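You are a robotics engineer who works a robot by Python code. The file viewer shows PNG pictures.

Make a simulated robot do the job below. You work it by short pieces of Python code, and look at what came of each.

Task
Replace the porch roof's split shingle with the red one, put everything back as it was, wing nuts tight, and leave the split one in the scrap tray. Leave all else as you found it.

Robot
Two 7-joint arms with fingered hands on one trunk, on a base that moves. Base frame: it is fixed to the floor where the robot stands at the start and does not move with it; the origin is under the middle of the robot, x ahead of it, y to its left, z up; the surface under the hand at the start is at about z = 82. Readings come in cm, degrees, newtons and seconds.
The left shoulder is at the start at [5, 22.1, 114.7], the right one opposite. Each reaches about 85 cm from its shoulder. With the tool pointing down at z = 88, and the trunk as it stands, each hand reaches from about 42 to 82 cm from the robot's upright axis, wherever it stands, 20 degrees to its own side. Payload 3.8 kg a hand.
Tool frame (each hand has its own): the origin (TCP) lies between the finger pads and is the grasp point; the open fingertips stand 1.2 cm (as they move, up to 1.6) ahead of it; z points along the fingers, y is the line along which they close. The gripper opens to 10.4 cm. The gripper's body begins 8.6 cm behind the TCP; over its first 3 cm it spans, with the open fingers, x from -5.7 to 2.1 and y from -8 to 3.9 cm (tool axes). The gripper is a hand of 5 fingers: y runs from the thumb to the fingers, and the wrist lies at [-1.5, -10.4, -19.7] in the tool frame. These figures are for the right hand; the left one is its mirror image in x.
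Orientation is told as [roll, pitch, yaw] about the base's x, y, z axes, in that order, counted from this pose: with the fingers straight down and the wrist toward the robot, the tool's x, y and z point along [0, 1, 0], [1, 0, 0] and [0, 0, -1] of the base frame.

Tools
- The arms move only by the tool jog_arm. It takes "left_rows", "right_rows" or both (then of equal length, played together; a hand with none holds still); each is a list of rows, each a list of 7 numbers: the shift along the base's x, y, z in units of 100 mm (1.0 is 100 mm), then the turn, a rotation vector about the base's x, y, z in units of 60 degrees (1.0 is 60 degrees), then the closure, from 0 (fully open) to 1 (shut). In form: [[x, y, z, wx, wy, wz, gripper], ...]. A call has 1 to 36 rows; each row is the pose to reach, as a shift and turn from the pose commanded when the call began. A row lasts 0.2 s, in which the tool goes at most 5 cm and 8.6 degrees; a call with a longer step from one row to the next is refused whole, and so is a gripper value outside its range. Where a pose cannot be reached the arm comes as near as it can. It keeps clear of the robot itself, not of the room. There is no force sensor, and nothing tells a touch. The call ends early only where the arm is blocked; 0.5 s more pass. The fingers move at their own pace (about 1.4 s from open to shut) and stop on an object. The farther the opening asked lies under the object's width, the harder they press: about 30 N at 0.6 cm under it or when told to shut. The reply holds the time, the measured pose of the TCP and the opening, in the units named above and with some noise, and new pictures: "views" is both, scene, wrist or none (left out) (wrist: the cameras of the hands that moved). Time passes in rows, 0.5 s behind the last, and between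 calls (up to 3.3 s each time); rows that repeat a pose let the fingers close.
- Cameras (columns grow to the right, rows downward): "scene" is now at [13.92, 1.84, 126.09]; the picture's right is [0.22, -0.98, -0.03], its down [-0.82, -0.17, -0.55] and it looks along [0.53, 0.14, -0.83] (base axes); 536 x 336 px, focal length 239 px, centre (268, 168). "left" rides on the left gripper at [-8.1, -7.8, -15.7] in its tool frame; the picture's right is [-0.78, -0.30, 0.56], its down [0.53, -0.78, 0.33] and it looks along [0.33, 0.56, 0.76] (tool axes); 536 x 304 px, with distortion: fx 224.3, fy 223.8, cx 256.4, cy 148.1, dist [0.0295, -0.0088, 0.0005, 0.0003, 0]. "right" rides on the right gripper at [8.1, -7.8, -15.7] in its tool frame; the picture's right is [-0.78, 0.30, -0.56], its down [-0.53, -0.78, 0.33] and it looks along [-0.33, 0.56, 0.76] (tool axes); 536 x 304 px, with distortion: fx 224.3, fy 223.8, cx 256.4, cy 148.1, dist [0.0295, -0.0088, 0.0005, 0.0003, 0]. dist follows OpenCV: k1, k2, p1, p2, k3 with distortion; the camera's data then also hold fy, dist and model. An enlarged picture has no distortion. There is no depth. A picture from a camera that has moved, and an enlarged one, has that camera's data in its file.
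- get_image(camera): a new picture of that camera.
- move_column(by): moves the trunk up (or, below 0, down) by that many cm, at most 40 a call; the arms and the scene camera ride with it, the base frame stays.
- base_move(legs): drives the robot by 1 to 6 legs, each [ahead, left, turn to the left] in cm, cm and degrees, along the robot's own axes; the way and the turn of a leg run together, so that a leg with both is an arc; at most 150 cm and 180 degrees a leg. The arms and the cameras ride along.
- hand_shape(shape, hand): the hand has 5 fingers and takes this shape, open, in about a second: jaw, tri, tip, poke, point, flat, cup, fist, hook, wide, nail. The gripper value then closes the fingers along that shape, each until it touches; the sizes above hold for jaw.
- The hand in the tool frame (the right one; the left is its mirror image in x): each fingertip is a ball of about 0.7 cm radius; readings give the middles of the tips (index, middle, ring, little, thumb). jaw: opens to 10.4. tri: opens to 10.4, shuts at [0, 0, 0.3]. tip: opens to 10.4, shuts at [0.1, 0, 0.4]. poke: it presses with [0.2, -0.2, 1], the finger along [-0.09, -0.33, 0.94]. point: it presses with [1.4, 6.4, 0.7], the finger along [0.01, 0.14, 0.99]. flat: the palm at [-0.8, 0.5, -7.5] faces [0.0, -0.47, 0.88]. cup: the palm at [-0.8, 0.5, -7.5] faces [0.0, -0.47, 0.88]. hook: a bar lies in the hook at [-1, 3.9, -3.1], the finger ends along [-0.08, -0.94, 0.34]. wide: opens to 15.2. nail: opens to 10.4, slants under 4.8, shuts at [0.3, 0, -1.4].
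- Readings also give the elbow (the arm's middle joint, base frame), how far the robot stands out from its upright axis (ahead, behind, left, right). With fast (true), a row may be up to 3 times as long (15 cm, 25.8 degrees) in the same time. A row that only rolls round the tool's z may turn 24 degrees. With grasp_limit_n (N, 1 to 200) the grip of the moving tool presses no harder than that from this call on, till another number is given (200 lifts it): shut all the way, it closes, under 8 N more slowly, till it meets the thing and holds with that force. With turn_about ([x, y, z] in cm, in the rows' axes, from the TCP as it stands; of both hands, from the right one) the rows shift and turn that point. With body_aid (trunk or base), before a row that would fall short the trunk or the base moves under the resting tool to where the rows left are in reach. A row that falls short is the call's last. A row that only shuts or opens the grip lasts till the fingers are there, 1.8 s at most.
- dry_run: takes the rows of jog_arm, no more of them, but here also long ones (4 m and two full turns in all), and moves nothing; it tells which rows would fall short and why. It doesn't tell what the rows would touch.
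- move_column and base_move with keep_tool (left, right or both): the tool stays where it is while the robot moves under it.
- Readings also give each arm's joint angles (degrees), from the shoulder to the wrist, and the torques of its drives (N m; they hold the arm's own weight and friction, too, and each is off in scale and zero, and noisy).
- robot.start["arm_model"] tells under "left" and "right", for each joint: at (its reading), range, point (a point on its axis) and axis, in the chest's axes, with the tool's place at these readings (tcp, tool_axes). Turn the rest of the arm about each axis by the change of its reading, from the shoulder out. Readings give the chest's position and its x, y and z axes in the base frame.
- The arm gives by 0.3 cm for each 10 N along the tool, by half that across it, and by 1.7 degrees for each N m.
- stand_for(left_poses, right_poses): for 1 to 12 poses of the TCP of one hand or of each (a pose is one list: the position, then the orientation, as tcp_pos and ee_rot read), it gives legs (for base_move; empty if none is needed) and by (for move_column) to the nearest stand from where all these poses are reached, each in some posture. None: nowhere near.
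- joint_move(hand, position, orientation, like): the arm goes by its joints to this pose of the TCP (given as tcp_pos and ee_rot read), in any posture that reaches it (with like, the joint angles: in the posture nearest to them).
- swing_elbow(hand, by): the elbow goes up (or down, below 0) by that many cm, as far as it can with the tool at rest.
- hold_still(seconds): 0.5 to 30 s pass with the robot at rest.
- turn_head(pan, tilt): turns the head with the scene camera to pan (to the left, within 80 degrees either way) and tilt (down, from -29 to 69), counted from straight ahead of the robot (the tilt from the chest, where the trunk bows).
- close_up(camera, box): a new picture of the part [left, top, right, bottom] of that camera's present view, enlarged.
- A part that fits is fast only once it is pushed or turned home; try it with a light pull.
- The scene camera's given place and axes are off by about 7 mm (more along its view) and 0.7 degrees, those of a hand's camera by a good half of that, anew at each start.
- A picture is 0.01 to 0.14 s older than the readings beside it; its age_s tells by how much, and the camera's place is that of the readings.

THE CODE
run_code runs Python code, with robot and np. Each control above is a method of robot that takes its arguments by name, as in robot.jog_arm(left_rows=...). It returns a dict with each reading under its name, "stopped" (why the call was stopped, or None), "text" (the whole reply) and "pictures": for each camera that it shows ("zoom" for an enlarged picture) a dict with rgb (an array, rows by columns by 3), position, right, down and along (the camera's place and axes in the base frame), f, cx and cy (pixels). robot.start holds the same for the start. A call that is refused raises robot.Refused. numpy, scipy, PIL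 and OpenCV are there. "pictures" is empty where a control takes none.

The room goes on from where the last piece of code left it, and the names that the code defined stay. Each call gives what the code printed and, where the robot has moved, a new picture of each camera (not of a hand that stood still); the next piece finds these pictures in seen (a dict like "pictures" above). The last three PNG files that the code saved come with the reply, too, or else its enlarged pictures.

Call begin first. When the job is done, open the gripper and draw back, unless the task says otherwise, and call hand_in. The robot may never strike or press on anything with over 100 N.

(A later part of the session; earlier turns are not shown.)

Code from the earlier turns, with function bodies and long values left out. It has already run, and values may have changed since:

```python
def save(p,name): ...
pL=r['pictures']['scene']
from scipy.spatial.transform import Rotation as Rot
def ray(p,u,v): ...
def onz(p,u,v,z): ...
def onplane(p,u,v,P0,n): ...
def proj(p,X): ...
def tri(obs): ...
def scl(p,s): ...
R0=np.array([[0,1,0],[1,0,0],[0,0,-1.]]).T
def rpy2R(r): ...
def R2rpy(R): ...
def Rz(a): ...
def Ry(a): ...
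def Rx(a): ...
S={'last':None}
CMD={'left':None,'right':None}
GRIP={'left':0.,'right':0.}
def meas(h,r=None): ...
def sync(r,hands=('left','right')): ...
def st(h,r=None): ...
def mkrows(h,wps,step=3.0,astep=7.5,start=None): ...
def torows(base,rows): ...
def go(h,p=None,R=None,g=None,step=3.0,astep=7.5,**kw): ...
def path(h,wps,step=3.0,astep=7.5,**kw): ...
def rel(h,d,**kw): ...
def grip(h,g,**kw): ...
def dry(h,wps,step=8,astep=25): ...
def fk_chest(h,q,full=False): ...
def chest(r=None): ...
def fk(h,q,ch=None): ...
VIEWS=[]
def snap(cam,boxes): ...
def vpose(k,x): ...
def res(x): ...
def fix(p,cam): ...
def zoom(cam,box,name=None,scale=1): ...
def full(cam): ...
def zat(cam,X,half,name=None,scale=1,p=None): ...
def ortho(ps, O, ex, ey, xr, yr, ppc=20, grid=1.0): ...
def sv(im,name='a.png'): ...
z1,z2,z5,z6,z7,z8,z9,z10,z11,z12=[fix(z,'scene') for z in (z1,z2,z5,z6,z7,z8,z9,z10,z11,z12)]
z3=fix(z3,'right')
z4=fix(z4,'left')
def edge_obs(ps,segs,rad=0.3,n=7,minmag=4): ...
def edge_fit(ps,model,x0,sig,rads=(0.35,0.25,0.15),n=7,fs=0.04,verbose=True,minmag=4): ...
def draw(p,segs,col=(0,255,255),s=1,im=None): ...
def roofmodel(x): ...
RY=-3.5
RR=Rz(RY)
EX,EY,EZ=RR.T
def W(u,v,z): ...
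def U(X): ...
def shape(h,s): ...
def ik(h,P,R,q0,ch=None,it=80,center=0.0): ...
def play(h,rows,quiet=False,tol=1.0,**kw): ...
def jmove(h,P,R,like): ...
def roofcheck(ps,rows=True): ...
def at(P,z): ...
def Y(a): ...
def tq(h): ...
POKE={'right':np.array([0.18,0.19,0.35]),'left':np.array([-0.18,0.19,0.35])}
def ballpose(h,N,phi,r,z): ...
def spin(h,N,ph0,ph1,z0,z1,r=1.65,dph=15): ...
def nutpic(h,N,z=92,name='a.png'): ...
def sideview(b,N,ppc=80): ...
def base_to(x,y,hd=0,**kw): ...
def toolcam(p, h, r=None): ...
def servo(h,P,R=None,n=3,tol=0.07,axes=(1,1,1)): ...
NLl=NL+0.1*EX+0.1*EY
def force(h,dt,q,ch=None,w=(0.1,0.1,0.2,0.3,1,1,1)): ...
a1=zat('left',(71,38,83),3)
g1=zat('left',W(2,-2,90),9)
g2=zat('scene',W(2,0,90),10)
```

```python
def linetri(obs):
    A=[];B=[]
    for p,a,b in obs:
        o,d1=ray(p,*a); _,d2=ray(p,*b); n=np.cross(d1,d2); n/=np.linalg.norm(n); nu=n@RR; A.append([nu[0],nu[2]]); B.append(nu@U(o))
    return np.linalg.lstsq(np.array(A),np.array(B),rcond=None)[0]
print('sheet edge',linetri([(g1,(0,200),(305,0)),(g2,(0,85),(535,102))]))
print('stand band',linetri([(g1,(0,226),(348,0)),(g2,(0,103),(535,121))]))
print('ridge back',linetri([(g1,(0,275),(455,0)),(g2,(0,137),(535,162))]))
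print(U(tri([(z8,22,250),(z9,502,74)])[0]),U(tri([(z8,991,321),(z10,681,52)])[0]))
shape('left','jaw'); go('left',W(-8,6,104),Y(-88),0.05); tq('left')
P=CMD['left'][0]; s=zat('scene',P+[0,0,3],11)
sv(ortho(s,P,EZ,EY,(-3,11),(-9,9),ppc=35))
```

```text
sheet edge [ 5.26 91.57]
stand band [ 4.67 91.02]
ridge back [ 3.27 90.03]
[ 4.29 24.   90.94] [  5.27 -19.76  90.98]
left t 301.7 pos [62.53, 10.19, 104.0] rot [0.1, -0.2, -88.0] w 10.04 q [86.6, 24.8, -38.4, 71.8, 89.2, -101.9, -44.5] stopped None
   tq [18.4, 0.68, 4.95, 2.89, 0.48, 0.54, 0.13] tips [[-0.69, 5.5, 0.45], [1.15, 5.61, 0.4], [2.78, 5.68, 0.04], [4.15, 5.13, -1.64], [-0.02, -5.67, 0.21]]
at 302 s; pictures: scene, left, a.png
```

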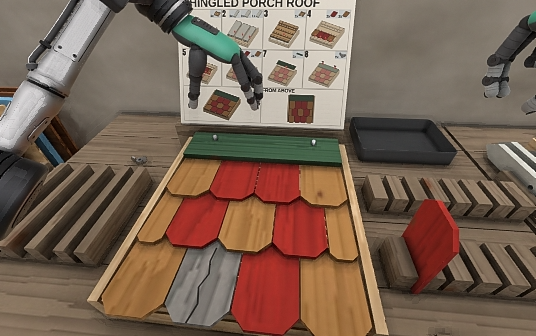

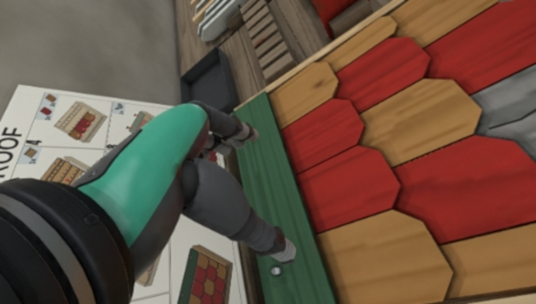

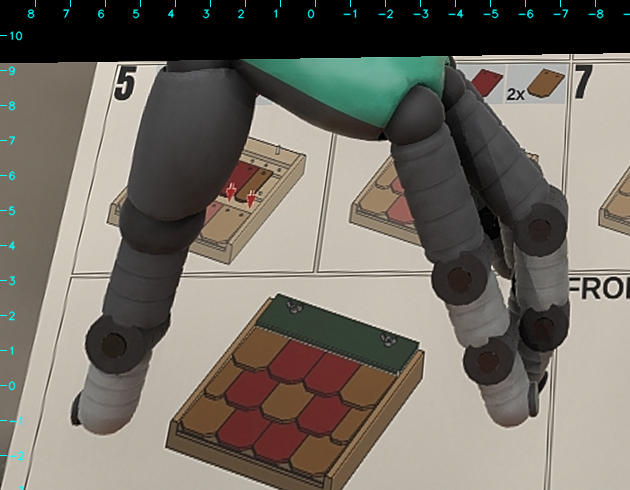

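```python
def play2(rl,rr,quiet=False,tol=1.0,**kw):
    n=max(len(rl),len(rr)); rl=rl+[rl[-1]]*(n-len(rl)); rr=rr+[rr[-1]]*(n-len(rr))
    for i in range(0,n,36):
        a,b=rl[i:i+36],rr[i:i+36]
        r=robot.jog_arm(left_rows=torows(CMD['left'],a),right_rows=torows(CMD['right'],b),**kw); S['last']=r
        head=r['text'].split('time:')[0].strip()
        if head: print('NOTE:',head)
        bad=bool(r['stopped'])
        for h,ch in (('left',a),('right',b)):
            GRIP[h]=ch[-1][2]; pm,Rm=meas(h,r)
            if np.linalg.norm(pm-ch[-1][0])>tol or np.degrees(Rot.from_matrix(Rm@ch[-1][1].T).magnitude())>4*tol: bad=True
            CMD[h]=(ch[-1][0].copy(),ch[-1][1].copy())
        if bad:
            print('SHORT/STOPPED',r['stopped'],CMD['left'][0],CMD['right'][0]); sync(r); st('left'); st('right'); raise RuntimeError('stopped')
    if not quiet: st('left'); st('right')
    return r
def rel2(dl,dr=None,step=1.0,**kw):
    dl=np.array(dl,float); dr=dl if dr is None else np.array(dr,float); n=max(1,int(np.ceil(max(np.linalg.norm(dl),np.linalg.norm(dr))/step)))
    return play2(*[[(CMD[h][0]+d*i/n,CMD[h][1],GRIP[h]) for i in range(1,n+1)] for h,d in (('left',dl),('right',dr))],**kw)
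go('left',W(-6,20,100),Y(RY),quiet=True); shape('left','tip'); shape('right','tip')
path('right',[(W(-8,-22,104),Y(RY),0.55),(W(-1.4,-19.6,95),None)]); go('left',W(-1.4,19.6,95),Y(RY),0.55)
servo('left',W(-1.4,19.6,95),Y(RY)); servo('right',W(-1.4,-19.6,95),Y(RY)); tq('left'); tq('right')
e1=zat('left',W(-1.4,18,90),7); e2=zat('right',W(-1.4,-18,90),7); sv(np.hstack([e1['rgb'],e2['rgb']]))
print('rail tops',U(tri([(z1,371,58),(z2,352,45),(z3,176,5),(z4,652,181)])[0]),U(tri([(z2,160,500),(z4,897,600),(z9,128,414)])[0]))
```

```text
right t 308.9 pos [67.5, -15.7, 95.0] rot [0.1, 0.0, -3.8] w 4.7 q [87.5, 40.5, -65.3, 95.4, 51.3, -84.0, 52.2] stopped None
left t 310.8 pos [69.88, 23.5, 95.08] rot [0.3, 0.1, -3.3] w 4.64 q [73.6, 41.9, -42.9, 89.1, 49.3, -83.3, 26.9] stopped None
left t 312.6 pos [69.99, 23.27, 94.89] rot [-0.2, 0.3, -3.2] w 4.64 q [73.6, 41.6, -42.8, 88.6, 49.4, -83.0, 26.9] stopped None
right t 314.3 pos [67.66, -15.57, 95.04] rot [0.1, -0.1, -3.7] w 4.7 q [87.5, 40.1, -65.3, 95.1, 51.1, -84.0, 52.2] stopped None
   tq [16.67, 3.15, 6.57, 2.67, -0.32, 0.68, 0.08] tips [[-0.04, 3.07, 0.34], [0.89, -0.29, -4.74], [2.53, -0.67, -5.65], [3.61, -0.7, -6.21], [-0.01, -3.08, 0.3]]
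   tq [19.43, 0.43, 5.31, 0.33, -0.62, 0.41, 0.04] tips [[0.02, 3.0, 0.39], [-0.91, -0.39, -4.67], [-2.46, -0.73, -5.52], [-3.63, -0.8, -6.2], [-0.01, -3.08, 0.29]]
rail tops [ 2.35 19.77 89.06] [-37.46  19.88  89.01]
at 314 s; pictures: scene, right, left, a.png
```

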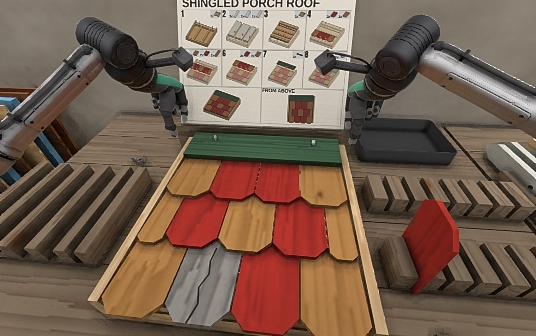

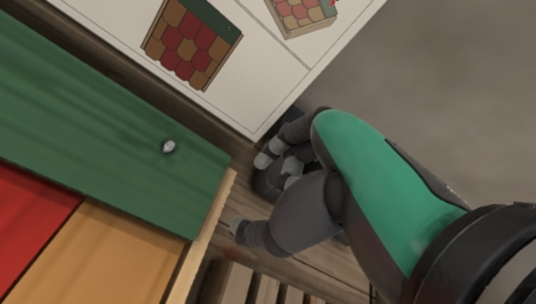

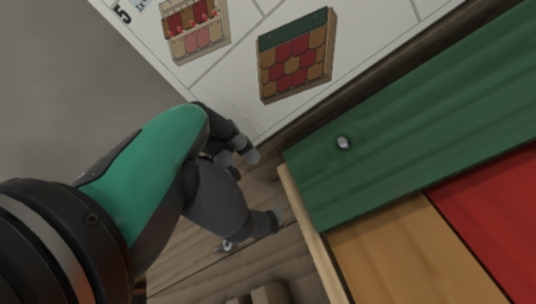

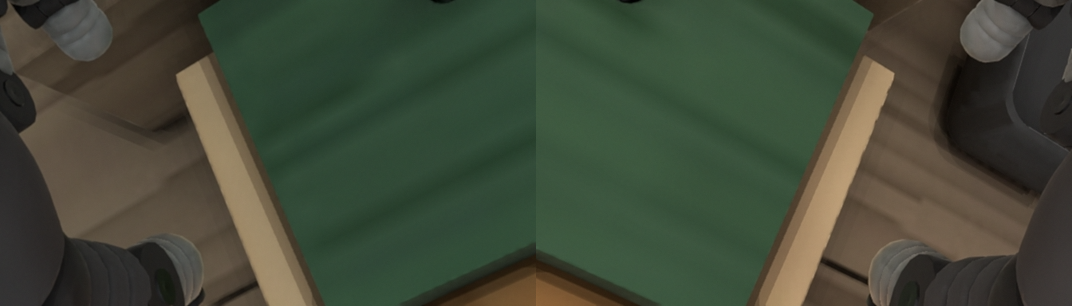

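```python
def rep2(T0=None):
    r=S['last']
    for h in ('left','right'):
        f=force(h,np.array(r[h+'_joint torques'])-T0[h],r[h+'_joint angles'])@RR if T0 else ''
        print('  ',h,U(meas(h)[0]),'F',f,'idx',r[h+'_fingertips'][0],'th',r[h+'_fingertips'][4])
def tq0(): return {h:np.array(S['last'][h+'_joint torques']) for h in ('left','right')}
rel2(W(-1.4,19.5,91)-meas('left')[0],W(-1.4,-19.5,91)-meas('right')[0],quiet=True); T0=tq0(); rep2()
for z in (90.45,90.2):
    rel2((0,0,z-meas('left')[0][2]),(0,0,z-meas('right')[0][2]),quiet=True); rep2(T0)
for i in range(3):
    rel2(-0.3*EY,0.3*EY,quiet=True); rep2(T0)
e1=zat('scene',W(-1.4,18,90),4); e2=zat('scene',W(-1.4,-18,90),4); sv(np.hstack([e1['rgb'],e2['rgb']]))
```

```text
left [-1.35 19.59 91.06] F  idx [-0.04, 3.07, 0.34] th [-0.01, -3.08, 0.3]
   right [ -1.36 -19.64  90.98] F  idx [0.02, 3.0, 0.39] th [-0.01, -3.08, 0.29]
   left [-1.37 19.5  90.56] F [-0.82 -0.06  0.47] idx [-0.04, 3.07, 0.34] th [-0.01, -3.08, 0.3]
   right [ -1.47 -19.59  90.32] F [-0.06 -0.06 -0.2 ] idx [0.02, 3.0, 0.39] th [-0.01, -3.08, 0.29]
   left [-1.48 19.58 90.34] F [-0.29  0.27  2.34] idx [0.01, 2.97, 0.4] th [-0.01, -3.08, 0.3]
   right [ -1.44 -19.59  90.3 ] F [-0.74 -0.32  0.67] idx [0.02, 3.0, 0.39] th [-0.01, -3.08, 0.29]
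   left [-1.39 19.39 90.24] F [-0.06  2.18  3.5 ] idx [-0.11, 3.08, 0.38] th [-0.01, -3.08, 0.3]
   right [ -1.35 -19.16  90.25] F [-0.69 -0.07  0.51] idx [0.02, 3.0, 0.39] th [-0.01, -3.08, 0.29]
   left [-1.42 18.98 90.21] F [-0.11  2.18  3.55] idx [0.03, 3.06, 0.44] th [-0.01, -3.08, 0.3]
   right [ -1.33 -19.04  90.36] F [-0.69 -0.17  0.37] idx [0.02, 3.0, 0.39] th [-0.01, -3.08, 0.29]
   left [-1.51 18.74 90.17] F [0.25 2.7  1.7 ] idx [0.03, 3.06, 0.44] th [0.01, -3.19, 0.15]
   right [ -1.45 -18.72  90.37] F [ 0.13 -1.94 -0.11] idx [0.02, 3.0, 0.39] th [-0.12, -3.12, 0.3]
at 319 s; pictures: scene, right, left, a.png
```

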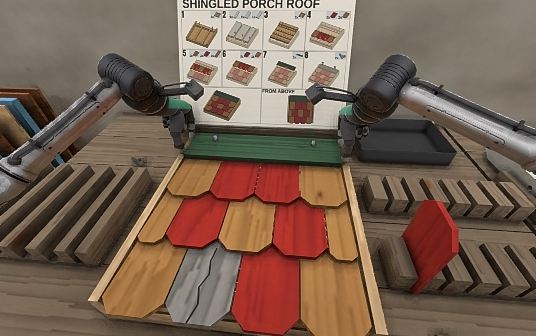

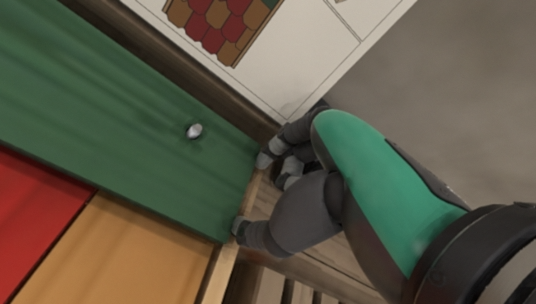

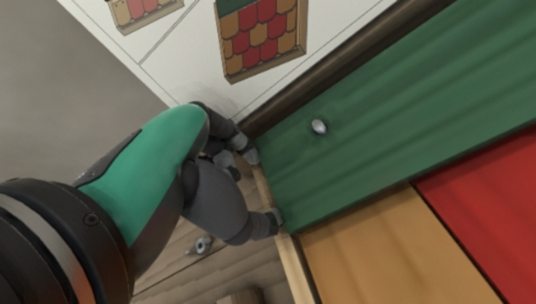

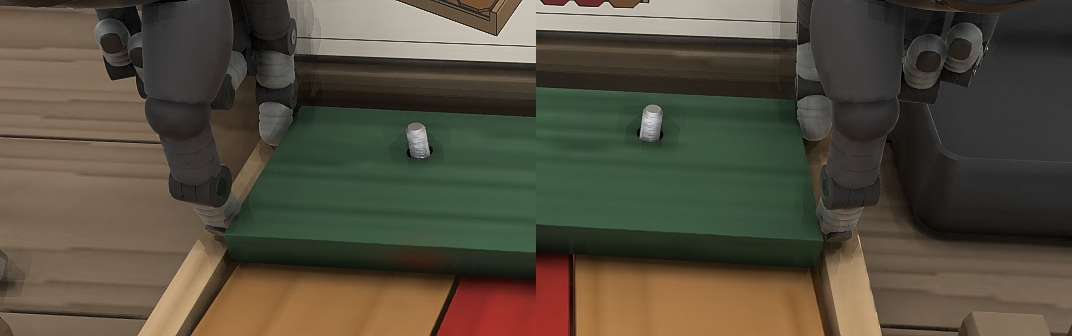

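```python
rel2((0,0,0),(0,0,-0.15),quiet=True); rep2(T0)
for i in range(5):
    rel2(-0.15*EY,0.15*EY,quiet=True); rep2(T0)
    r=S['last']; f=[abs((force(h,np.array(r[h+'_joint torques'])-T0[h],r[h+'_joint angles'])@RR)[1]) for h in ('left','right')]
    if np.mean(f)>8.5: break
rel2((0,0,0.6),step=0.2,quiet=True); rep2(T0)
e1=zat('scene',W(-1.4,16,90),4); e2=zat('scene',W(-1.4,-16,90),4); sv(np.hstack([e1['rgb'],e2['rgb']]))
```

```text
left [-1.53 18.73 90.17] F [-0.2   2.53  2.23] idx [0.03, 3.06, 0.44] th [-0.05, -3.15, 0.33]
   right [ -1.38 -18.79  90.17] F [-1.09 -1.93  1.57] idx [0.02, 3.0, 0.39] th [-0.12, -3.12, 0.3]
   left [-1.37 18.58 90.21] F [-0.01  4.8   1.29] idx [0.03, 3.06, 0.44] th [0.17, -3.07, 0.27]
   right [ -1.35 -18.6   90.33] F [-0.74 -4.26  2.03] idx [0.04, 3.0, 0.51] th [-0.12, -3.12, 0.3]
   left [-1.42 18.58 90.23] F [-0.26  6.67  1.84] idx [-0.03, 3.11, 0.41] th [0.18, -3.08, 0.22]
   right [ -1.21 -18.63  90.23] F [-1.47 -6.15  1.74] idx [-0.01, 2.97, 0.31] th [-0.06, -3.21, 0.32]
   left [-1.4  18.56 90.23] F [-0.14  8.05  3.1 ] idx [0.04, 2.96, 0.43] th [0.01, -3.12, 0.25]
   right [ -1.25 -18.59  90.24] F [-2.43 -9.24  1.55] idx [-0.02, 3.08, 0.41] th [-0.1, -3.11, 0.3]
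   left [-1.3  18.62 90.62] F [-0.16  8.86 -1.29] idx [-0.05, 3.03, 0.45] th [0.14, -3.1, 0.25]
   right [ -1.32 -18.5   90.64] F [-0.88 -8.67 -0.91] idx [-0.02, 3.08, 0.41] th [-0.1, -3.11, 0.3]
at 323 s; pictures: scene, left, a.png
```

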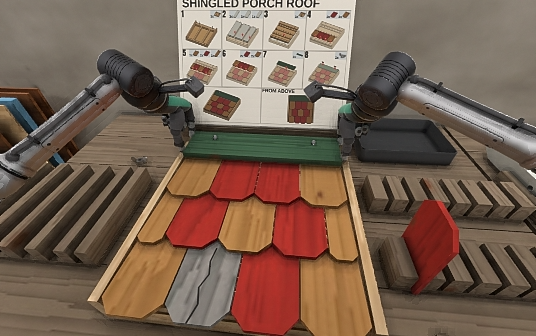

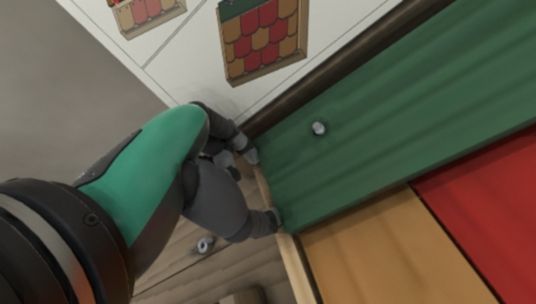

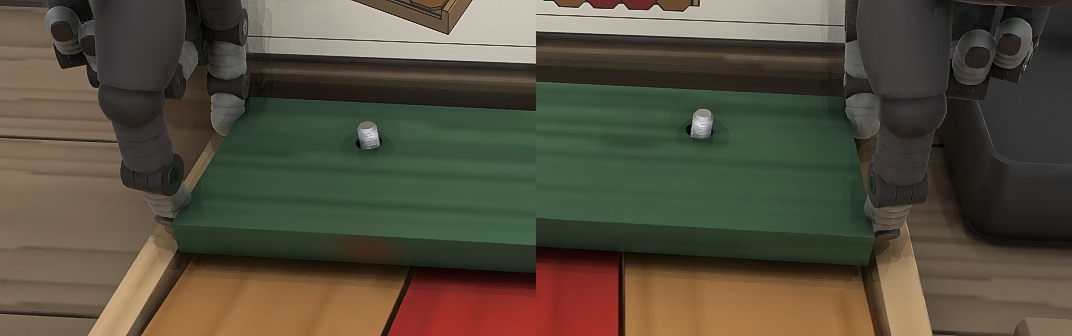

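```python
RIDGE_GRIP={h:(CMD[h][0]-[0,0,0.6],CMD[h][1].copy()) for h in CMD}
for dz in (0.8,0.8,0.8,1.0):
    rel2((0,0,dz),step=0.25,quiet=True); rep2(T0)
e1=zat('scene',W(-1.4,14,92),6); e2=zat('scene',W(-1.4,-14,92),6); sv(np.hstack([e1['rgb'],e2['rgb']]))
```

```text
left [-1.37 18.68 91.43] F [ 0.55 10.74 -1.19] idx [0.02, 2.99, 0.36] th [-0.05, -3.25, 0.23]
   right [ -1.27 -18.6   91.37] F [ -1.63 -10.35  -0.71] idx [-0.02, 3.02, 0.44] th [-0.01, -3.19, 0.24]
   left [-1.55 18.63 92.09] F [ 0.3  10.45 -1.34] idx [0.02, 2.99, 0.36] th [0.07, -3.1, 0.29]
   right [ -1.26 -18.62  92.09] F [ -1.4  -10.16  -0.65] idx [-0.02, 3.02, 0.44] th [-0.01, -3.19, 0.24]
   left [-1.41 18.64 93.02] F [ 0.22 10.58 -0.5 ] idx [0.02, 2.99, 0.36] th [0.07, -3.1, 0.29]
   right [ -1.12 -18.57  92.98] F [ -2.1  -10.32  -0.19] idx [-0.02, 3.02, 0.44] th [0.05, -3.11, 0.34]
   left [-1.49 18.73 93.92] F [ 0.44 10.54 -0.92] idx [0.02, 2.99, 0.36] th [-0.06, -3.14, 0.27]
   right [ -1.25 -18.55  93.93] F [ -0.79 -10.04  -1.76] idx [-0.16, 3.07, 0.46] th [0.05, -3.11, 0.34]
at 328 s; pictures: scene, right, left, a.png
```

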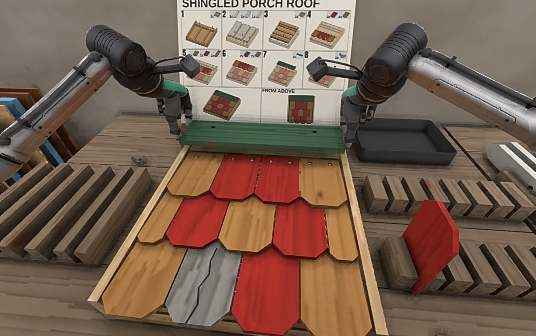

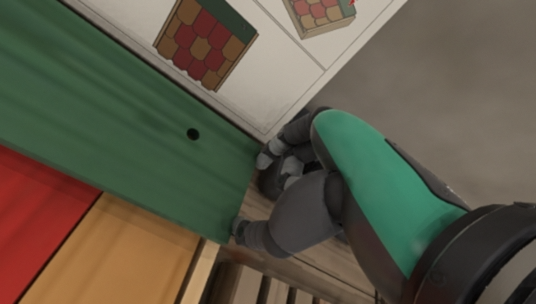

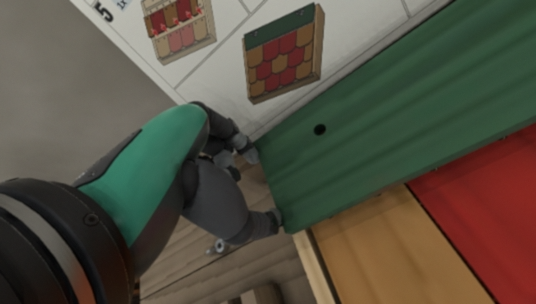

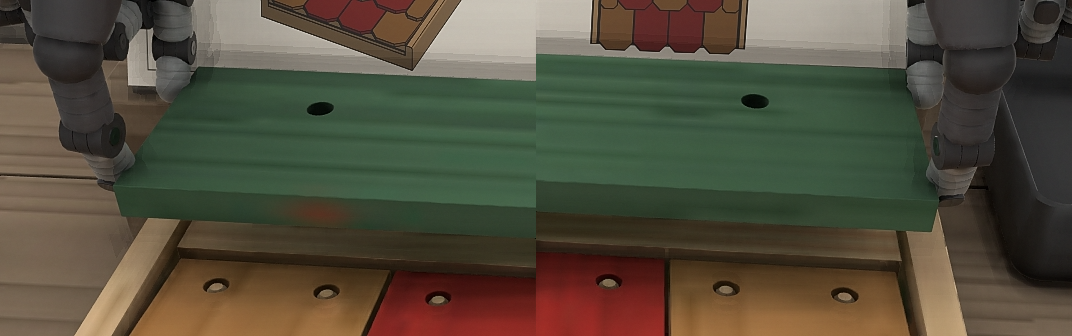

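```python
rel2(-10.6*EX,step=0.6,quiet=True); rep2(T0)
rel2((0,0,-2.4),step=0.5,quiet=True); rep2(T0)
for i in range(5):
    rel2((0,0,-0.25),quiet=True); rep2(T0)
    r=S['last']; f=[force(h,np.array(r[h+'_joint torques'])-T0[h],r[h+'_joint angles'])[2] for h in ('left','right')]
    if np.mean(f)>1.5: break
e1=zat('scene',W(-12,14,90),6); e2=zat('scene',W(-12,-14,90),6); sv(np.hstack([e1['rgb'],e2['rgb']]))
```

```text
left [-12.01  18.69  94.19] F [-1.9   9.2   2.85] idx [0.02, 2.99, 0.36] th [-0.01, -3.09, 0.29]
   right [-11.81 -18.54  93.91] F [-3.08 -9.98  2.76] idx [-0.02, 3.04, 0.43] th [-0.03, -3.17, 0.32]
   left [-12.01  18.6   91.6 ] F [-1.9   9.48  2.5 ] idx [0.02, 2.99, 0.36] th [0.02, -3.11, 0.3]
   right [-11.88 -18.54  91.65] F [ -3.35 -11.     3.61] idx [0.09, 3.01, 0.33] th [0.03, -3.1, 0.3]
   left [-12.03  18.55  91.21] F [-1.44  9.87  1.44] idx [-0.01, 3.07, 0.42] th [0.02, -3.11, 0.3]
   right [-11.89 -18.57  91.38] F [ -3.41 -10.63   2.66] idx [-0.04, 3.05, 0.38] th [-0.05, -3.16, 0.32]
at 335 s; pictures: scene, right, left, a.png
```

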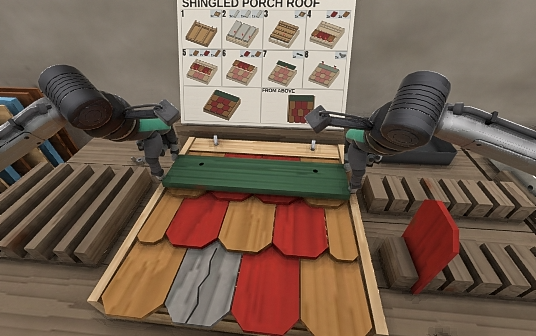

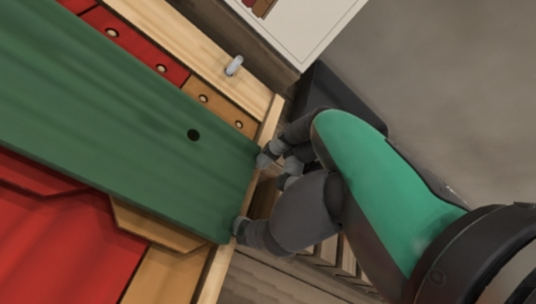

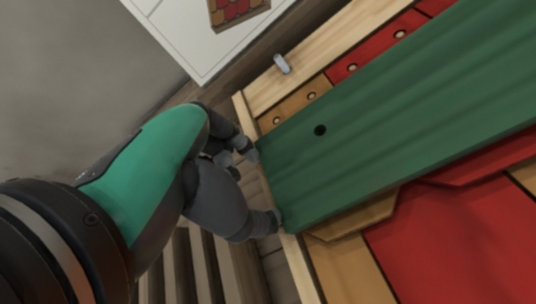

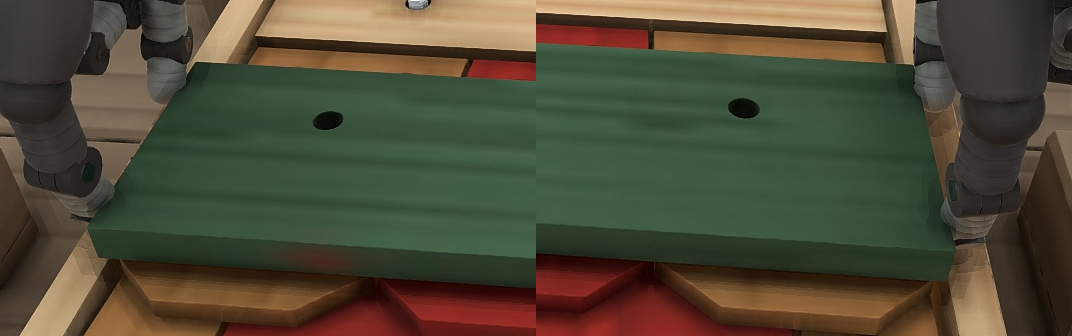

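```python
T0=tq0()
for i in range(5):
    rel2((0,0,-0.2),quiet=True); rep2(T0)
    r=S['last']; f=[force(h,np.array(r[h+'_joint torques'])-T0[h],r[h+'_joint angles'])[2] for h in ('left','right')]
    if min(f)>2.0: break
rel2(1.3*EY,-1.3*EY,step=0.2,quiet=True); rel2((0,0,5),step=1.5,quiet=True)
go('right',(52,-28,110),Y(10),quiet=True)
go('left',W(-12,4,100),None,quiet=True); shape('left','jaw')
def ridgemodel(x,cap=False):
    c=np.array([x[0],x[1],x[2]]); R=Rz(x[3])@Ry(x[4])@Rx(x[5]); P=lambda a,b,z=0:c+R@np.array([a,b,z])
    k=[P(4.62,18.12),P(4.62,-18.12),P(-4.62,-18.12),P(-4.62,18.12)]
    return [(k[i],k[(i+1)%4]) for i in range(4)]
p=full('scene'); ps=[zat('scene',W(-12,v,90),8,p=p) for v in (-12,0,12)]+[zoom('left',[268,100,536,252])]
xg=edge_fit(ps,ridgemodel,[*W(-11.95,0,90.62),RY,3.7,0],[1,1,0.1,2,1,0.3],rads=(0.4,0.25,0.15),n=20); print(U(xg[:3]))
sv(np.hstack([draw(ps[0],ridgemodel(xg)),draw(ps[2],ridgemodel(xg))]))
```

```text
left [-12.01  18.66  91.2 ] F [-0.42 -0.02  0.97] idx [0.05, 2.98, 0.3] th [0.04, -3.0, 0.3]
   right [-11.91 -18.55  91.17] F [ 0.59 -0.03 -0.32] idx [-0.04, 3.05, 0.38] th [-0.05, -3.16, 0.32]
   left [-11.84  18.62  90.99] F [-0.01  0.42  0.07] idx [0.1, 2.98, 0.39] th [0.04, -3.26, 0.2]
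   right [-11.92 -18.47  91.02] F [ 0.69 -0.38 -0.15] idx [-0.02, 3.09, 0.44] th [-0.05, -3.16, 0.32]
   left [-11.86  18.6   90.81] F [ 0.12 -0.41  0.87] idx [0.03, 3.13, 0.35] th [0.1, -3.09, 0.27]
   right [-11.88 -18.41  90.91] F [1.03 0.5  0.08] idx [-0.14, 3.08, 0.46] th [0.0, -3.12, 0.31]
   left [-11.99  18.64  90.78] F [-0.11  0.16  3.3 ] idx [0.07, 3.05, 0.43] th [0.1, -3.09, 0.27]
   right [-11.91 -18.49  90.82] F [ 0.48 -0.26  1.87] idx [0.04, 2.99, 0.43] th [-0.09, -3.07, 0.3]
   left [-12.06  18.63  90.54] F [ 0.76 -0.29  3.23] idx [0.07, 3.05, 0.43] th [0.02, -3.14, 0.27]
   right [-11.85 -18.62  90.59] F [1.43 1.34 2.07] idx [0.04, 2.99, 0.43] th [-0.09, -3.07, 0.3]
n 128 med 0.014 inl 1.0 x [58.19  4.67 90.49 -3.89  4.57 -0.4 ] sd [0.01 0.02 0.01 0.09 0.09 0.09]
[-12.     0.14  90.49]
at 346 s; pictures: scene, right, left, a.png
```

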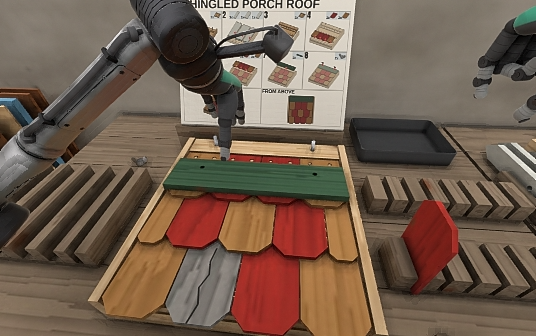

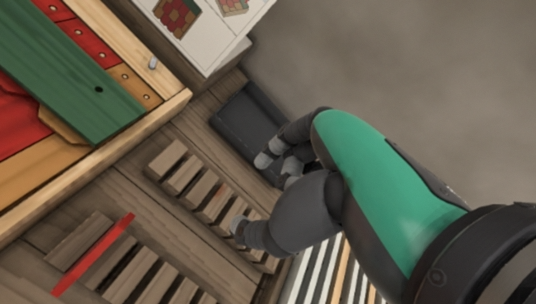

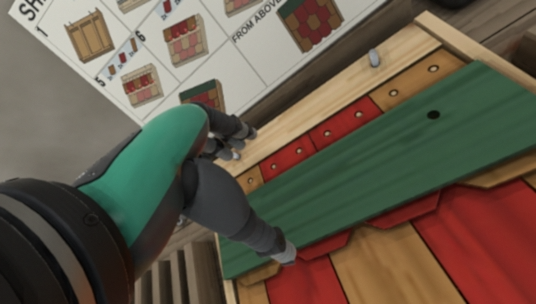

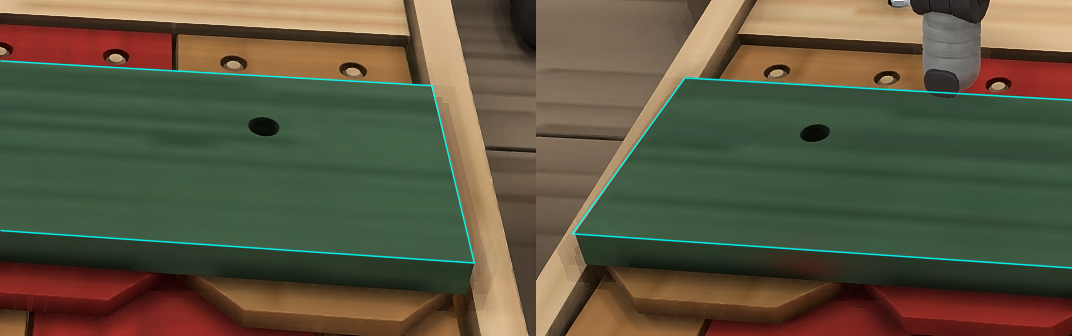

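```python
Rg=Rz(-3.8)@Ry(4.2)@R0; Pg=xg[:3]+[0,-0.4,-0.15]
path('left',[(Pg+[0,0,4],Rg,0.0)],quiet=True); servo('left',Pg+[0,0,4],Rg); T0=tq0()
go('left',CMD['left'][0]-[0,0,4],step=1); rep2(T0)
grip('left',1.0,grasp_limit_n=16); tq('left')
rel('left',(0,0,1.5),step=0.4,quiet=True); rel('left',(0,0,4),step=1); tq('left')
r=robot.turn_head(pan=45,tilt=30); S['last']=r; hl=fix(r['pictures']['scene'],'scene')
sv(zat('left',CMD['left'][0],16)['rgb'])
```

```text
left t 348.9 pos [58.2, 4.28, 94.45] rot [0.0, 4.1, -3.4] w 9.79 q [74.6, 26.7, -53.6, 108.6, 42.2, -102.1, 55.5] stopped None
left t 350.2 pos [58.28, 4.15, 90.41] rot [0.0, 4.1, -3.4] w 9.79 q [71.4, 28.4, -56.7, 109.0, 39.7, -97.7, 56.8] stopped None
   left [-11.88  -0.38  90.41] F [-0.74  0.35  0.39] idx [-0.6, 5.72, 0.29] th [-0.06, -5.98, 0.08]
   right [-16.19 -33.01 110.13] F [-0.19 -0.12 -0.06] idx [0.03, 3.15, 0.43] th [0.01, -3.17, 0.23]
left t 351.2 pos [58.33, 4.18, 90.38] rot [0.0, 4.1, -3.4] w 9.33 q [71.4, 28.4, -56.7, 109.0, 39.7, -97.6, 56.7] stopped None
   tq [15.02, 0.26, 6.63, 2.71, -0.41, 0.36, 0.03] tips [[-0.61, 5.6, 0.38], [1.05, 5.06, 0.38], [2.68, 5.16, -0.02], [4.27, 5.05, -1.63], [0.0, -5.61, 0.23]]
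left t 353.9 pos [58.11, 4.21, 95.91] rot [0.0, 4.1, -3.4] w 9.07 q [76.6, 26.2, -53.0, 108.1, 43.7, -103.6, 55.3] stopped None
   tq [16.26, 1.13, 7.4, 2.61, -0.68, 0.55, 0.09] tips [[-0.51, 5.38, 0.49], [1.05, 5.06, 0.38], [2.79, 5.12, 0.01], [4.22, 4.84, -1.43], [0.06, -4.99, 0.41]]
at 355 s; pictures: scene, left, a.png
```

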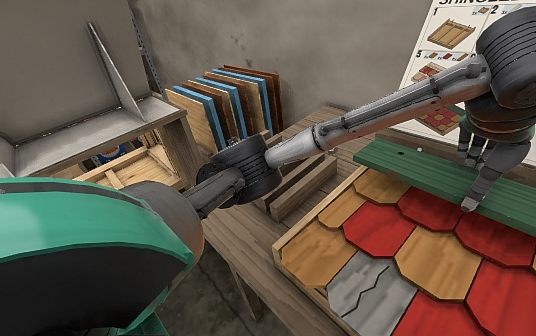

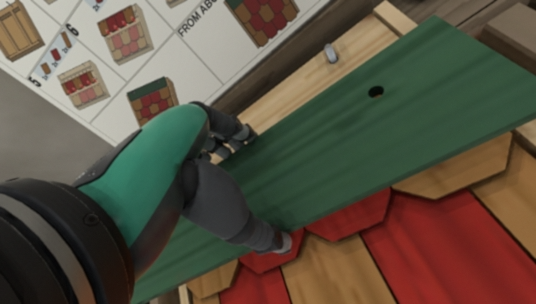

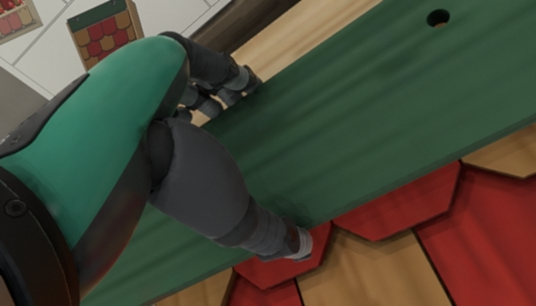

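```python
print(tri([(VIEWS[8]['pf'][0],283,143),(hl,278,73)]), 'table left end',onz(hl,330,105,82),onz(fix(pL,'scene'),196,155,82))
print('rack', tri([(z6,636,521),(z9,26,386)])[0], [onz(z6,*uv,86.9) for uv in [(77,460),(345,110),(853,153),(680,527)]])
def inhand(h,model,x0,ps,**kw): return edge_fit(ps,model,x0,[1,1,1,3,3,3],**kw)
go('left',(55,25,96),Rz(RY)@R0,step=2)
p=zat('scene',(55,45,90),25); save(p,'a.png')
```

```text
(array([93.41, 77.52, 93.92]), [0.2, 0.2]) table left end [99.14 55.96 82.  ] [30.82 60.98 82.  ]
rack [41.9  34.35 86.91] [array([43.03, 59.12, 86.9 ]), array([64.96, 58.33, 86.9 ]), array([63.92, 31.62, 86.9 ]), array([41.76, 32.43, 86.9 ])]
left t 358.1 pos [54.79, 24.92, 96.15] rot [0.1, -0.3, -3.7] w 9.39 q [57.4, 67.6, -32.2, 125.4, 60.8, -84.7, 41.6] stopped None
at 358 s; pictures: scene, left, a.png
```

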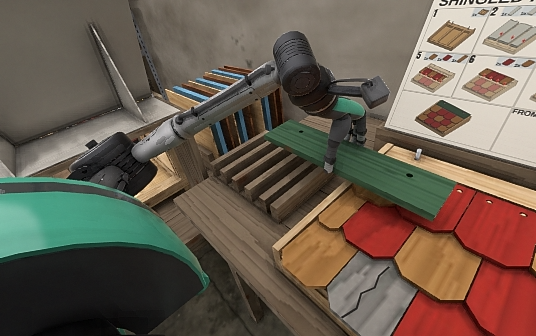

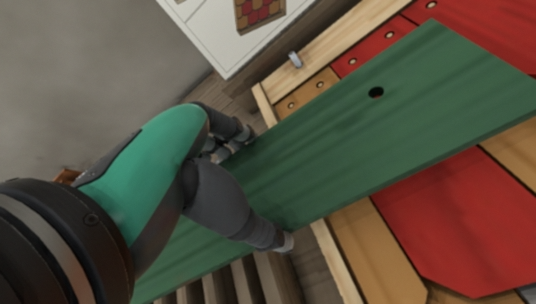

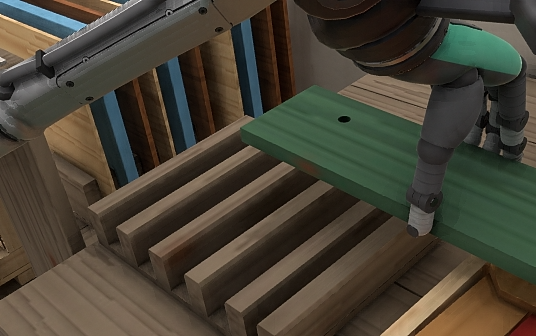

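```python
def F(h,T0): r=S['last']; return force(h,np.array(r[h+'_joint torques'])-T0[h],r[h+'_joint angles'])
def descend(h,maxd,step=0.2,fz=2.5,d=(0,0,-1)):
    T0=tq0(); d=np.array(d,float); out=[]
    for i in range(int(round(maxd/step))):
        rel(h,d*step,quiet=True); f=F(h,T0); out.append((round(float(meas(h)[0][2]),2),round(float(-f@d),1)))
        if -f@d>fz: break
    print('descend',out); return -f@d>fz
go('left',(56,46,95),None,step=2); go('left',(56,46,89.0),None,step=1); print(S['last']['left_elbow'])
descend('left',1.6,fz=3.5)
RIDGE_PARK=(meas('left'))
grip('left',0.0); rel('left',(0,0,7),step=1.2)
p=zat('scene',(56,45,88),25); save(p,'a.png')
```

```text
left t 360.9 pos [56.05, 45.95, 95.06] rot [0.0, -0.2, -3.4] w 9.37 q [44.1, 95.4, -29.4, 102.8, 90.3, -55.8, 8.0] stopped None
left t 362.5 pos [55.96, 45.94, 89.0] rot [0.0, -0.2, -3.4] w 9.37 q [40.0, 95.8, -35.4, 103.7, 87.6, -45.9, 9.5] stopped None
[12.92, 50.93, 112.71]
descend [(88.95, -0.2), (88.69, -0.2), (88.5, 0.9), (88.35, 2.6), (88.33, 5.0)]
left t 370.5 pos [55.87, 45.97, 88.07] rot [0.2, 0.1, -3.5] w 9.79 q [39.4, 95.0, -35.9, 103.2, 86.8, -45.3, 9.5] stopped None
left t 372.2 pos [55.75, 45.95, 95.11] rot [0.2, 0.1, -3.5] w 9.83 q [43.7, 95.6, -29.0, 102.9, 90.6, -56.1, 8.0] stopped None
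at 372 s; pictures: scene, left, a.png
```

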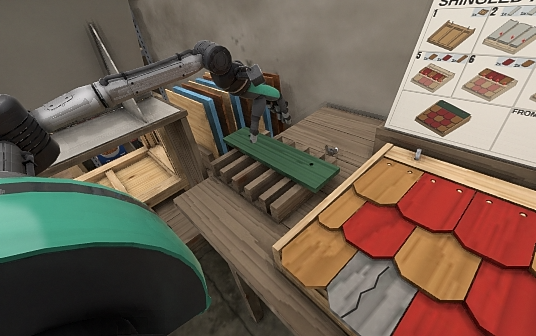

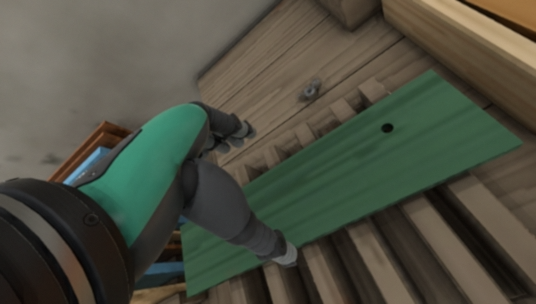

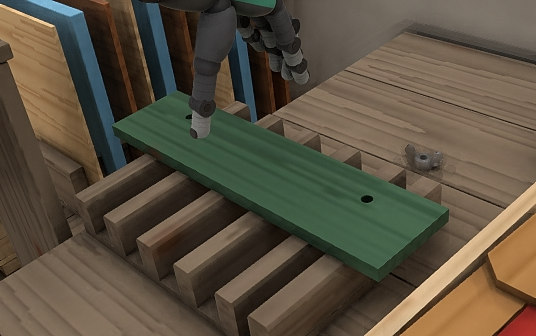

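```python
path('left',[((56,40,103),None),(W(-10,14,100),Y(RY))],quiet=True)
r=robot.turn_head(pan=3,tilt=35); S['last']=r
h1=zat('left',W(-4,4.5,88.5),5.5,'a.png',2); h2=zat('scene',W(-4,4.5,88.5),5.5,'b.png',2)
```

```text
at 377 s; pictures: scene, left, a.png, b.png
```

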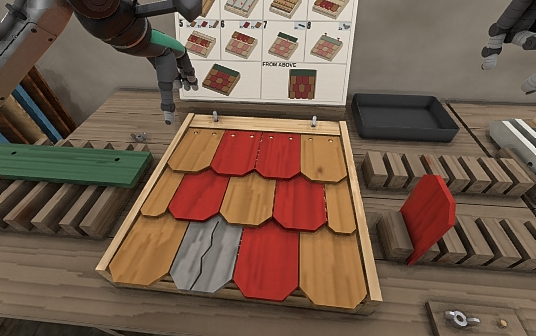

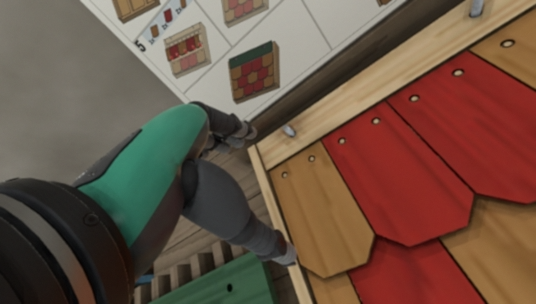

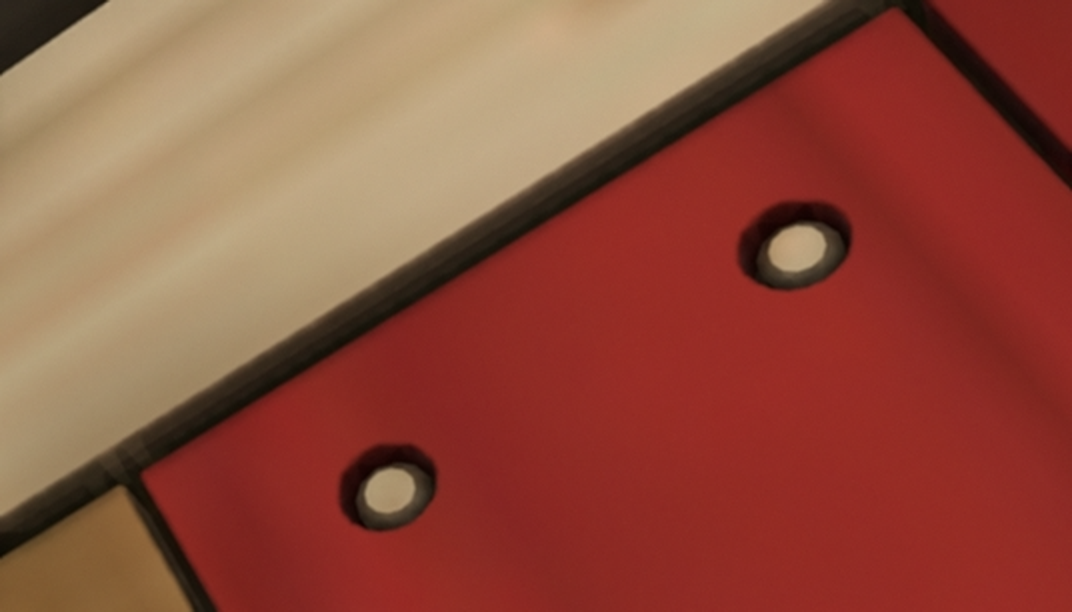

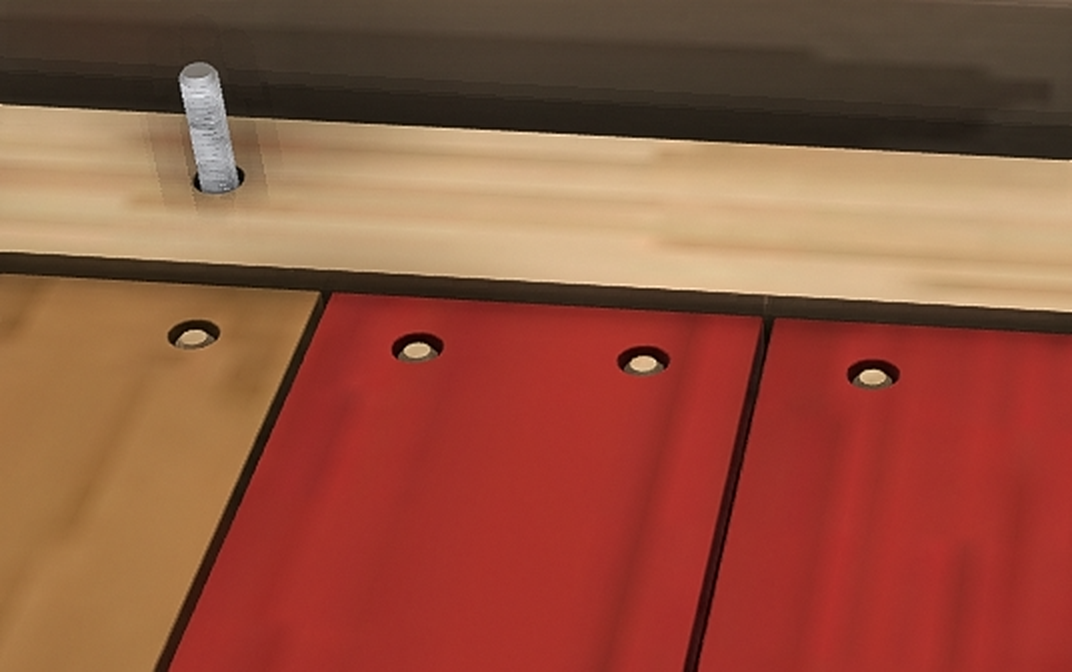

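```python
for k,o in {'headL':[(h1,141,472),(h2,331,293)],'headR':[(h1,895,9),(h2,763,318)],'holeL':[(h1,388,487),(h2,417,348)],'holeR':[(h1,795,245),(h2,643,360)],'pegL':[(h1,389,489),(h2,417,351)],'pegR':[(h1,797,247),(h2,643,364)]}.items():
    X,e=tri(o); print(k,U(X),e)
print('batten',linetri([(h1,(150,429),(800,12)),(h2,(330,270),(760,295))]))
nrm=Ry(4.2)@EZ
P0=W(-4.5,0,88.56)
for k,(p,a,b) in {'hole dia':(h2,(391,347),(443,349)),'peg top dia':(h2,(403,351),(431,351)),'hole dia w':(h1,(341,503),(435,471)),'peg w':(h1,(357,510),(434,478))}.items(): print(k,np.linalg.norm(onplane(p,*a,P0,nrm)-onplane(p,*b,P0,nrm)))
for k,uv in {'headL':(331,293),'headR':(763,318),'holeL':(417,348),'holeR':(643,360)}.items(): print(k,U(onplane(h2,*uv,P0,nrm)))
print('stud top',U(onz(h2,199,71,91.4)),'stud foot',U(onz(h2,218,180,88.7)))
```

```text
headL [-3.15  8.88 88.48] [0.01, 0.01]
headR [-3.13  0.15 88.43] [0.05, 0.05]
holeL [-4.91  6.75 88.6 ] [0.03, 0.03]
holeR [-4.93  2.27 88.64] [0.04, 0.04]
pegL [-4.89  6.76 88.52] [0.02, 0.02]
pegR [-4.91  2.26 88.54] [0.02, 0.02]
batten [-2.79 88.77]
hole dia 1.034998863008071
peg top dia 0.5507552946330648
hole dia w 0.99621216723662
peg w 0.8312219312749342
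headL [-3.05  8.9  88.41]
headR [-3.12  0.11 88.46]
holeL [-4.83  6.75 88.55]
holeR [-4.81  2.26 88.57]
stud top [ 0.11 11.96 91.4 ] stud foot [ 0.19 12.04 88.7 ]
at 377 s; pictures: none, as the robot has not moved
```

```python
r=robot.turn_head(pan=-25,tilt=35); S['last']=r; p=full('scene')
ps=[zat('scene',X,9,p=p) for X in [(44,-26,87),(44,-40,87),(59,-26,87),(59,-42,87)]]
sv(ortho(ps,(0,0,87.0),(1,0,0),(0,1,0),(36,67),(-53,-16),ppc=26,grid=2))
r=robot.turn_head(pan=3,tilt=35); S['last']=r
SL,SW,ST=14.9,8.8,0.77; TILT=4.2
def seat(row,v): return W(-17.96-10.5*row,v,89.54), Rz(RY)@Ry(TILT)
SEAT={'T1':seat(0,13.5),'T2':seat(0,4.5),'T3':seat(0,-4.5),'T4':seat(0,-13.5),'M2':seat(1,9),'M3':seat(1,0),'M4':seat(1,-9),'B1':seat(2,13.5),'B2':seat(2,4.5),'B3':seat(2,-4.5)}
def lifted(pose,a):
    O,R=pose; piv=O+R@np.array([SL,0,-ST]); R2=R@Ry(a); return piv-R2@np.array([SL,0,-ST]),R2
TAU=10; AG=4.6
GR=Ry(-TAU)@Rz(90)@R0                      # tool axes in the shingle frame
GP=np.array([AG,0,-0.45])-GR@np.array([0,0,0.35])  # TCP in the shingle frame
def grasp(pose): O,R=pose; return O+R@GP,R@GR
RLF=Rz(RY)@Ry(-30)@Rz(-90)@R0
def slotpose(x,y,yaw=-2.5):
    R=Rz(yaw)@np.array([[0,0,-1],[-1,0,0],[0,-1,0.]]).T
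    R=Rz(yaw)@np.array([[0,0,-1],[1,0,0],[0,-1,0.]]).T
    return np.array([x,y,82.85+SL])+R@np.array([0,0,ST/2]),R
print(np.linalg.det(slotpose(0,0)[1]))
for nm in ('T1','T3','M2','B2'):
    P,R=grasp(lifted(SEAT[nm],9)); q,e=ik('right',P,R,[90,30,-60,70,90,-80,-60],center=1); print(nm,'R',P,q.round(0),round(e,1))
    q,e=ik('left',SEAT[nm][0]-0.7*EX,RLF,[80,40,-50,90,90,-80,-50],center=1); print(nm,'L',q.round(0),round(e,1))
for x,y in [(59.5,-23),(59.5,-39),(43.5,-22.2)]:
    P,R=grasp(slotpose(x,y)); q,e=ik('right',P,R,[60,60,-40,90,120,-40,-30],center=1); print(P,R2rpy(R),q.round(0),round(e,1),fk('right',q)[2][3])
```

```text
1.0
T1 R [57.92 18.07 90.69] [ 90.  -3. -72.  58.  92. -68. -30.] 0.0
T1 L [ 44.  74. -34. 125.  95. -53. -65.] 0.0
T3 R [56.82  0.11 90.69] [ 83.  29. -66.  87.  96. -74. -33.] 0.0
T3 L [ 70.  47. -64. 126.  64. -59. -30.] 0.0
M2 R [47.16 14.22 90.69] [ 86.  15. -75.  96.  85. -66.  -8.] 0.0
M2 L [ 46.  95. -44. 143.  90. -36. -51.] 5.3
B2 R [36.41 10.37 90.69] [ 86.  25. -78. 123.  79. -65.  10.] 0.0
B2 L [ 88. 146. -93. 143. 113. -41. -91.] 34.9
[ 59.49 -23.28  93.21] [80.   0.  -2.5] [ 18.  28.  13. 100.  96. -64.  23.] 0.0 [ 17.18 -37.03  85.61]
[ 59.49 -39.28  93.21] [80.   0.  -2.5] [ 28.  38.  22.  72. 106. -82.   9.] 0.0 [ 20.5  -41.48  89.99]
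[ 43.49 -22.48  93.21] [80.   0.  -2.5] [ 136.  125. -144.  129.  143.  -35.   -4.] 0.0 [  0.08 -47.4   99.59]
at 379 s; pictures: scene, a.png
```

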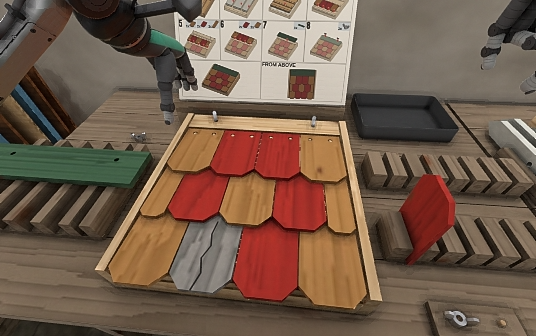

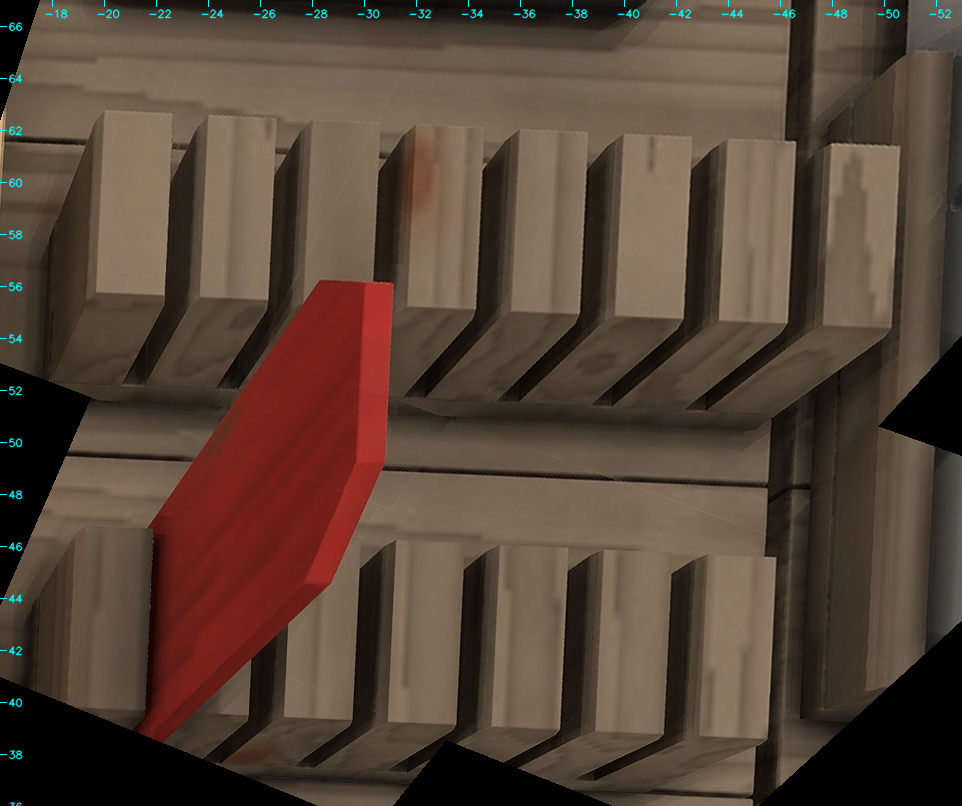

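```python
AG=4.0; GP=np.array([AG,0,-0.45])-GR@np.array([0,0,0.35])
shape('left','poke'); shape('right','tri')
nm='T3'; O,Rs=SEAT[nm]
def fpose(B): return np.array(B)-RLF@POKE['left']
B0=O-1.5*EX+[0,0,2.0]
path('left',[(W(-22,12,100),RLF),(fpose(B0),None)]); tq('left'); print(S['last']['left_elbow'])
P,R=grasp(lifted(SEAT[nm],9))
path('right',[((56,-14,106),Y(45)),(P+[0,0,8],R)]); print(S['last']['right_elbow'])
r=dry('right',[(P,R)],step=2)
sv(zat('scene',O+[0,0,4],16)['rgb'])
```

```text
left t 386.3 pos [50.65, 0.52, 92.0] rot [30.1, 0.1, -93.4] w 0.0 q [60.1, 40.5, -49.3, 127.8, 62.0, -70.8, -32.4] stopped None
   tq [11.41, 2.05, 6.08, 2.72, 0.0, 0.92, 0.04] tips [[-0.3, 0.11, 0.31], [0.92, -0.44, -4.62], [2.53, -0.66, -5.56], [3.73, -0.9, -6.28], [-0.54, -0.27, -4.19]]
[30.55, 38.92, 96.33]
right t 389.5 pos [56.27, -0.04, 98.72] rot [3.4, -0.1, 86.5] w 10.41 q [86.6, 26.3, -57.1, 87.5, 96.0, -84.3, -27.7] stopped None
[38.27, -33.01, 105.12]
4 rows: every row is in reach
right fingertips at the last pose, as now bent (base frame): [[55.8, 5.9, 90.6], [57.5, 5.8, 90.4], [59.0, -0.9, 96.2], [60.2, -1.0, 96.8], [55.9, -6.0, 90.6]]
at 389 s; pictures: scene, right, left, a.png
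```

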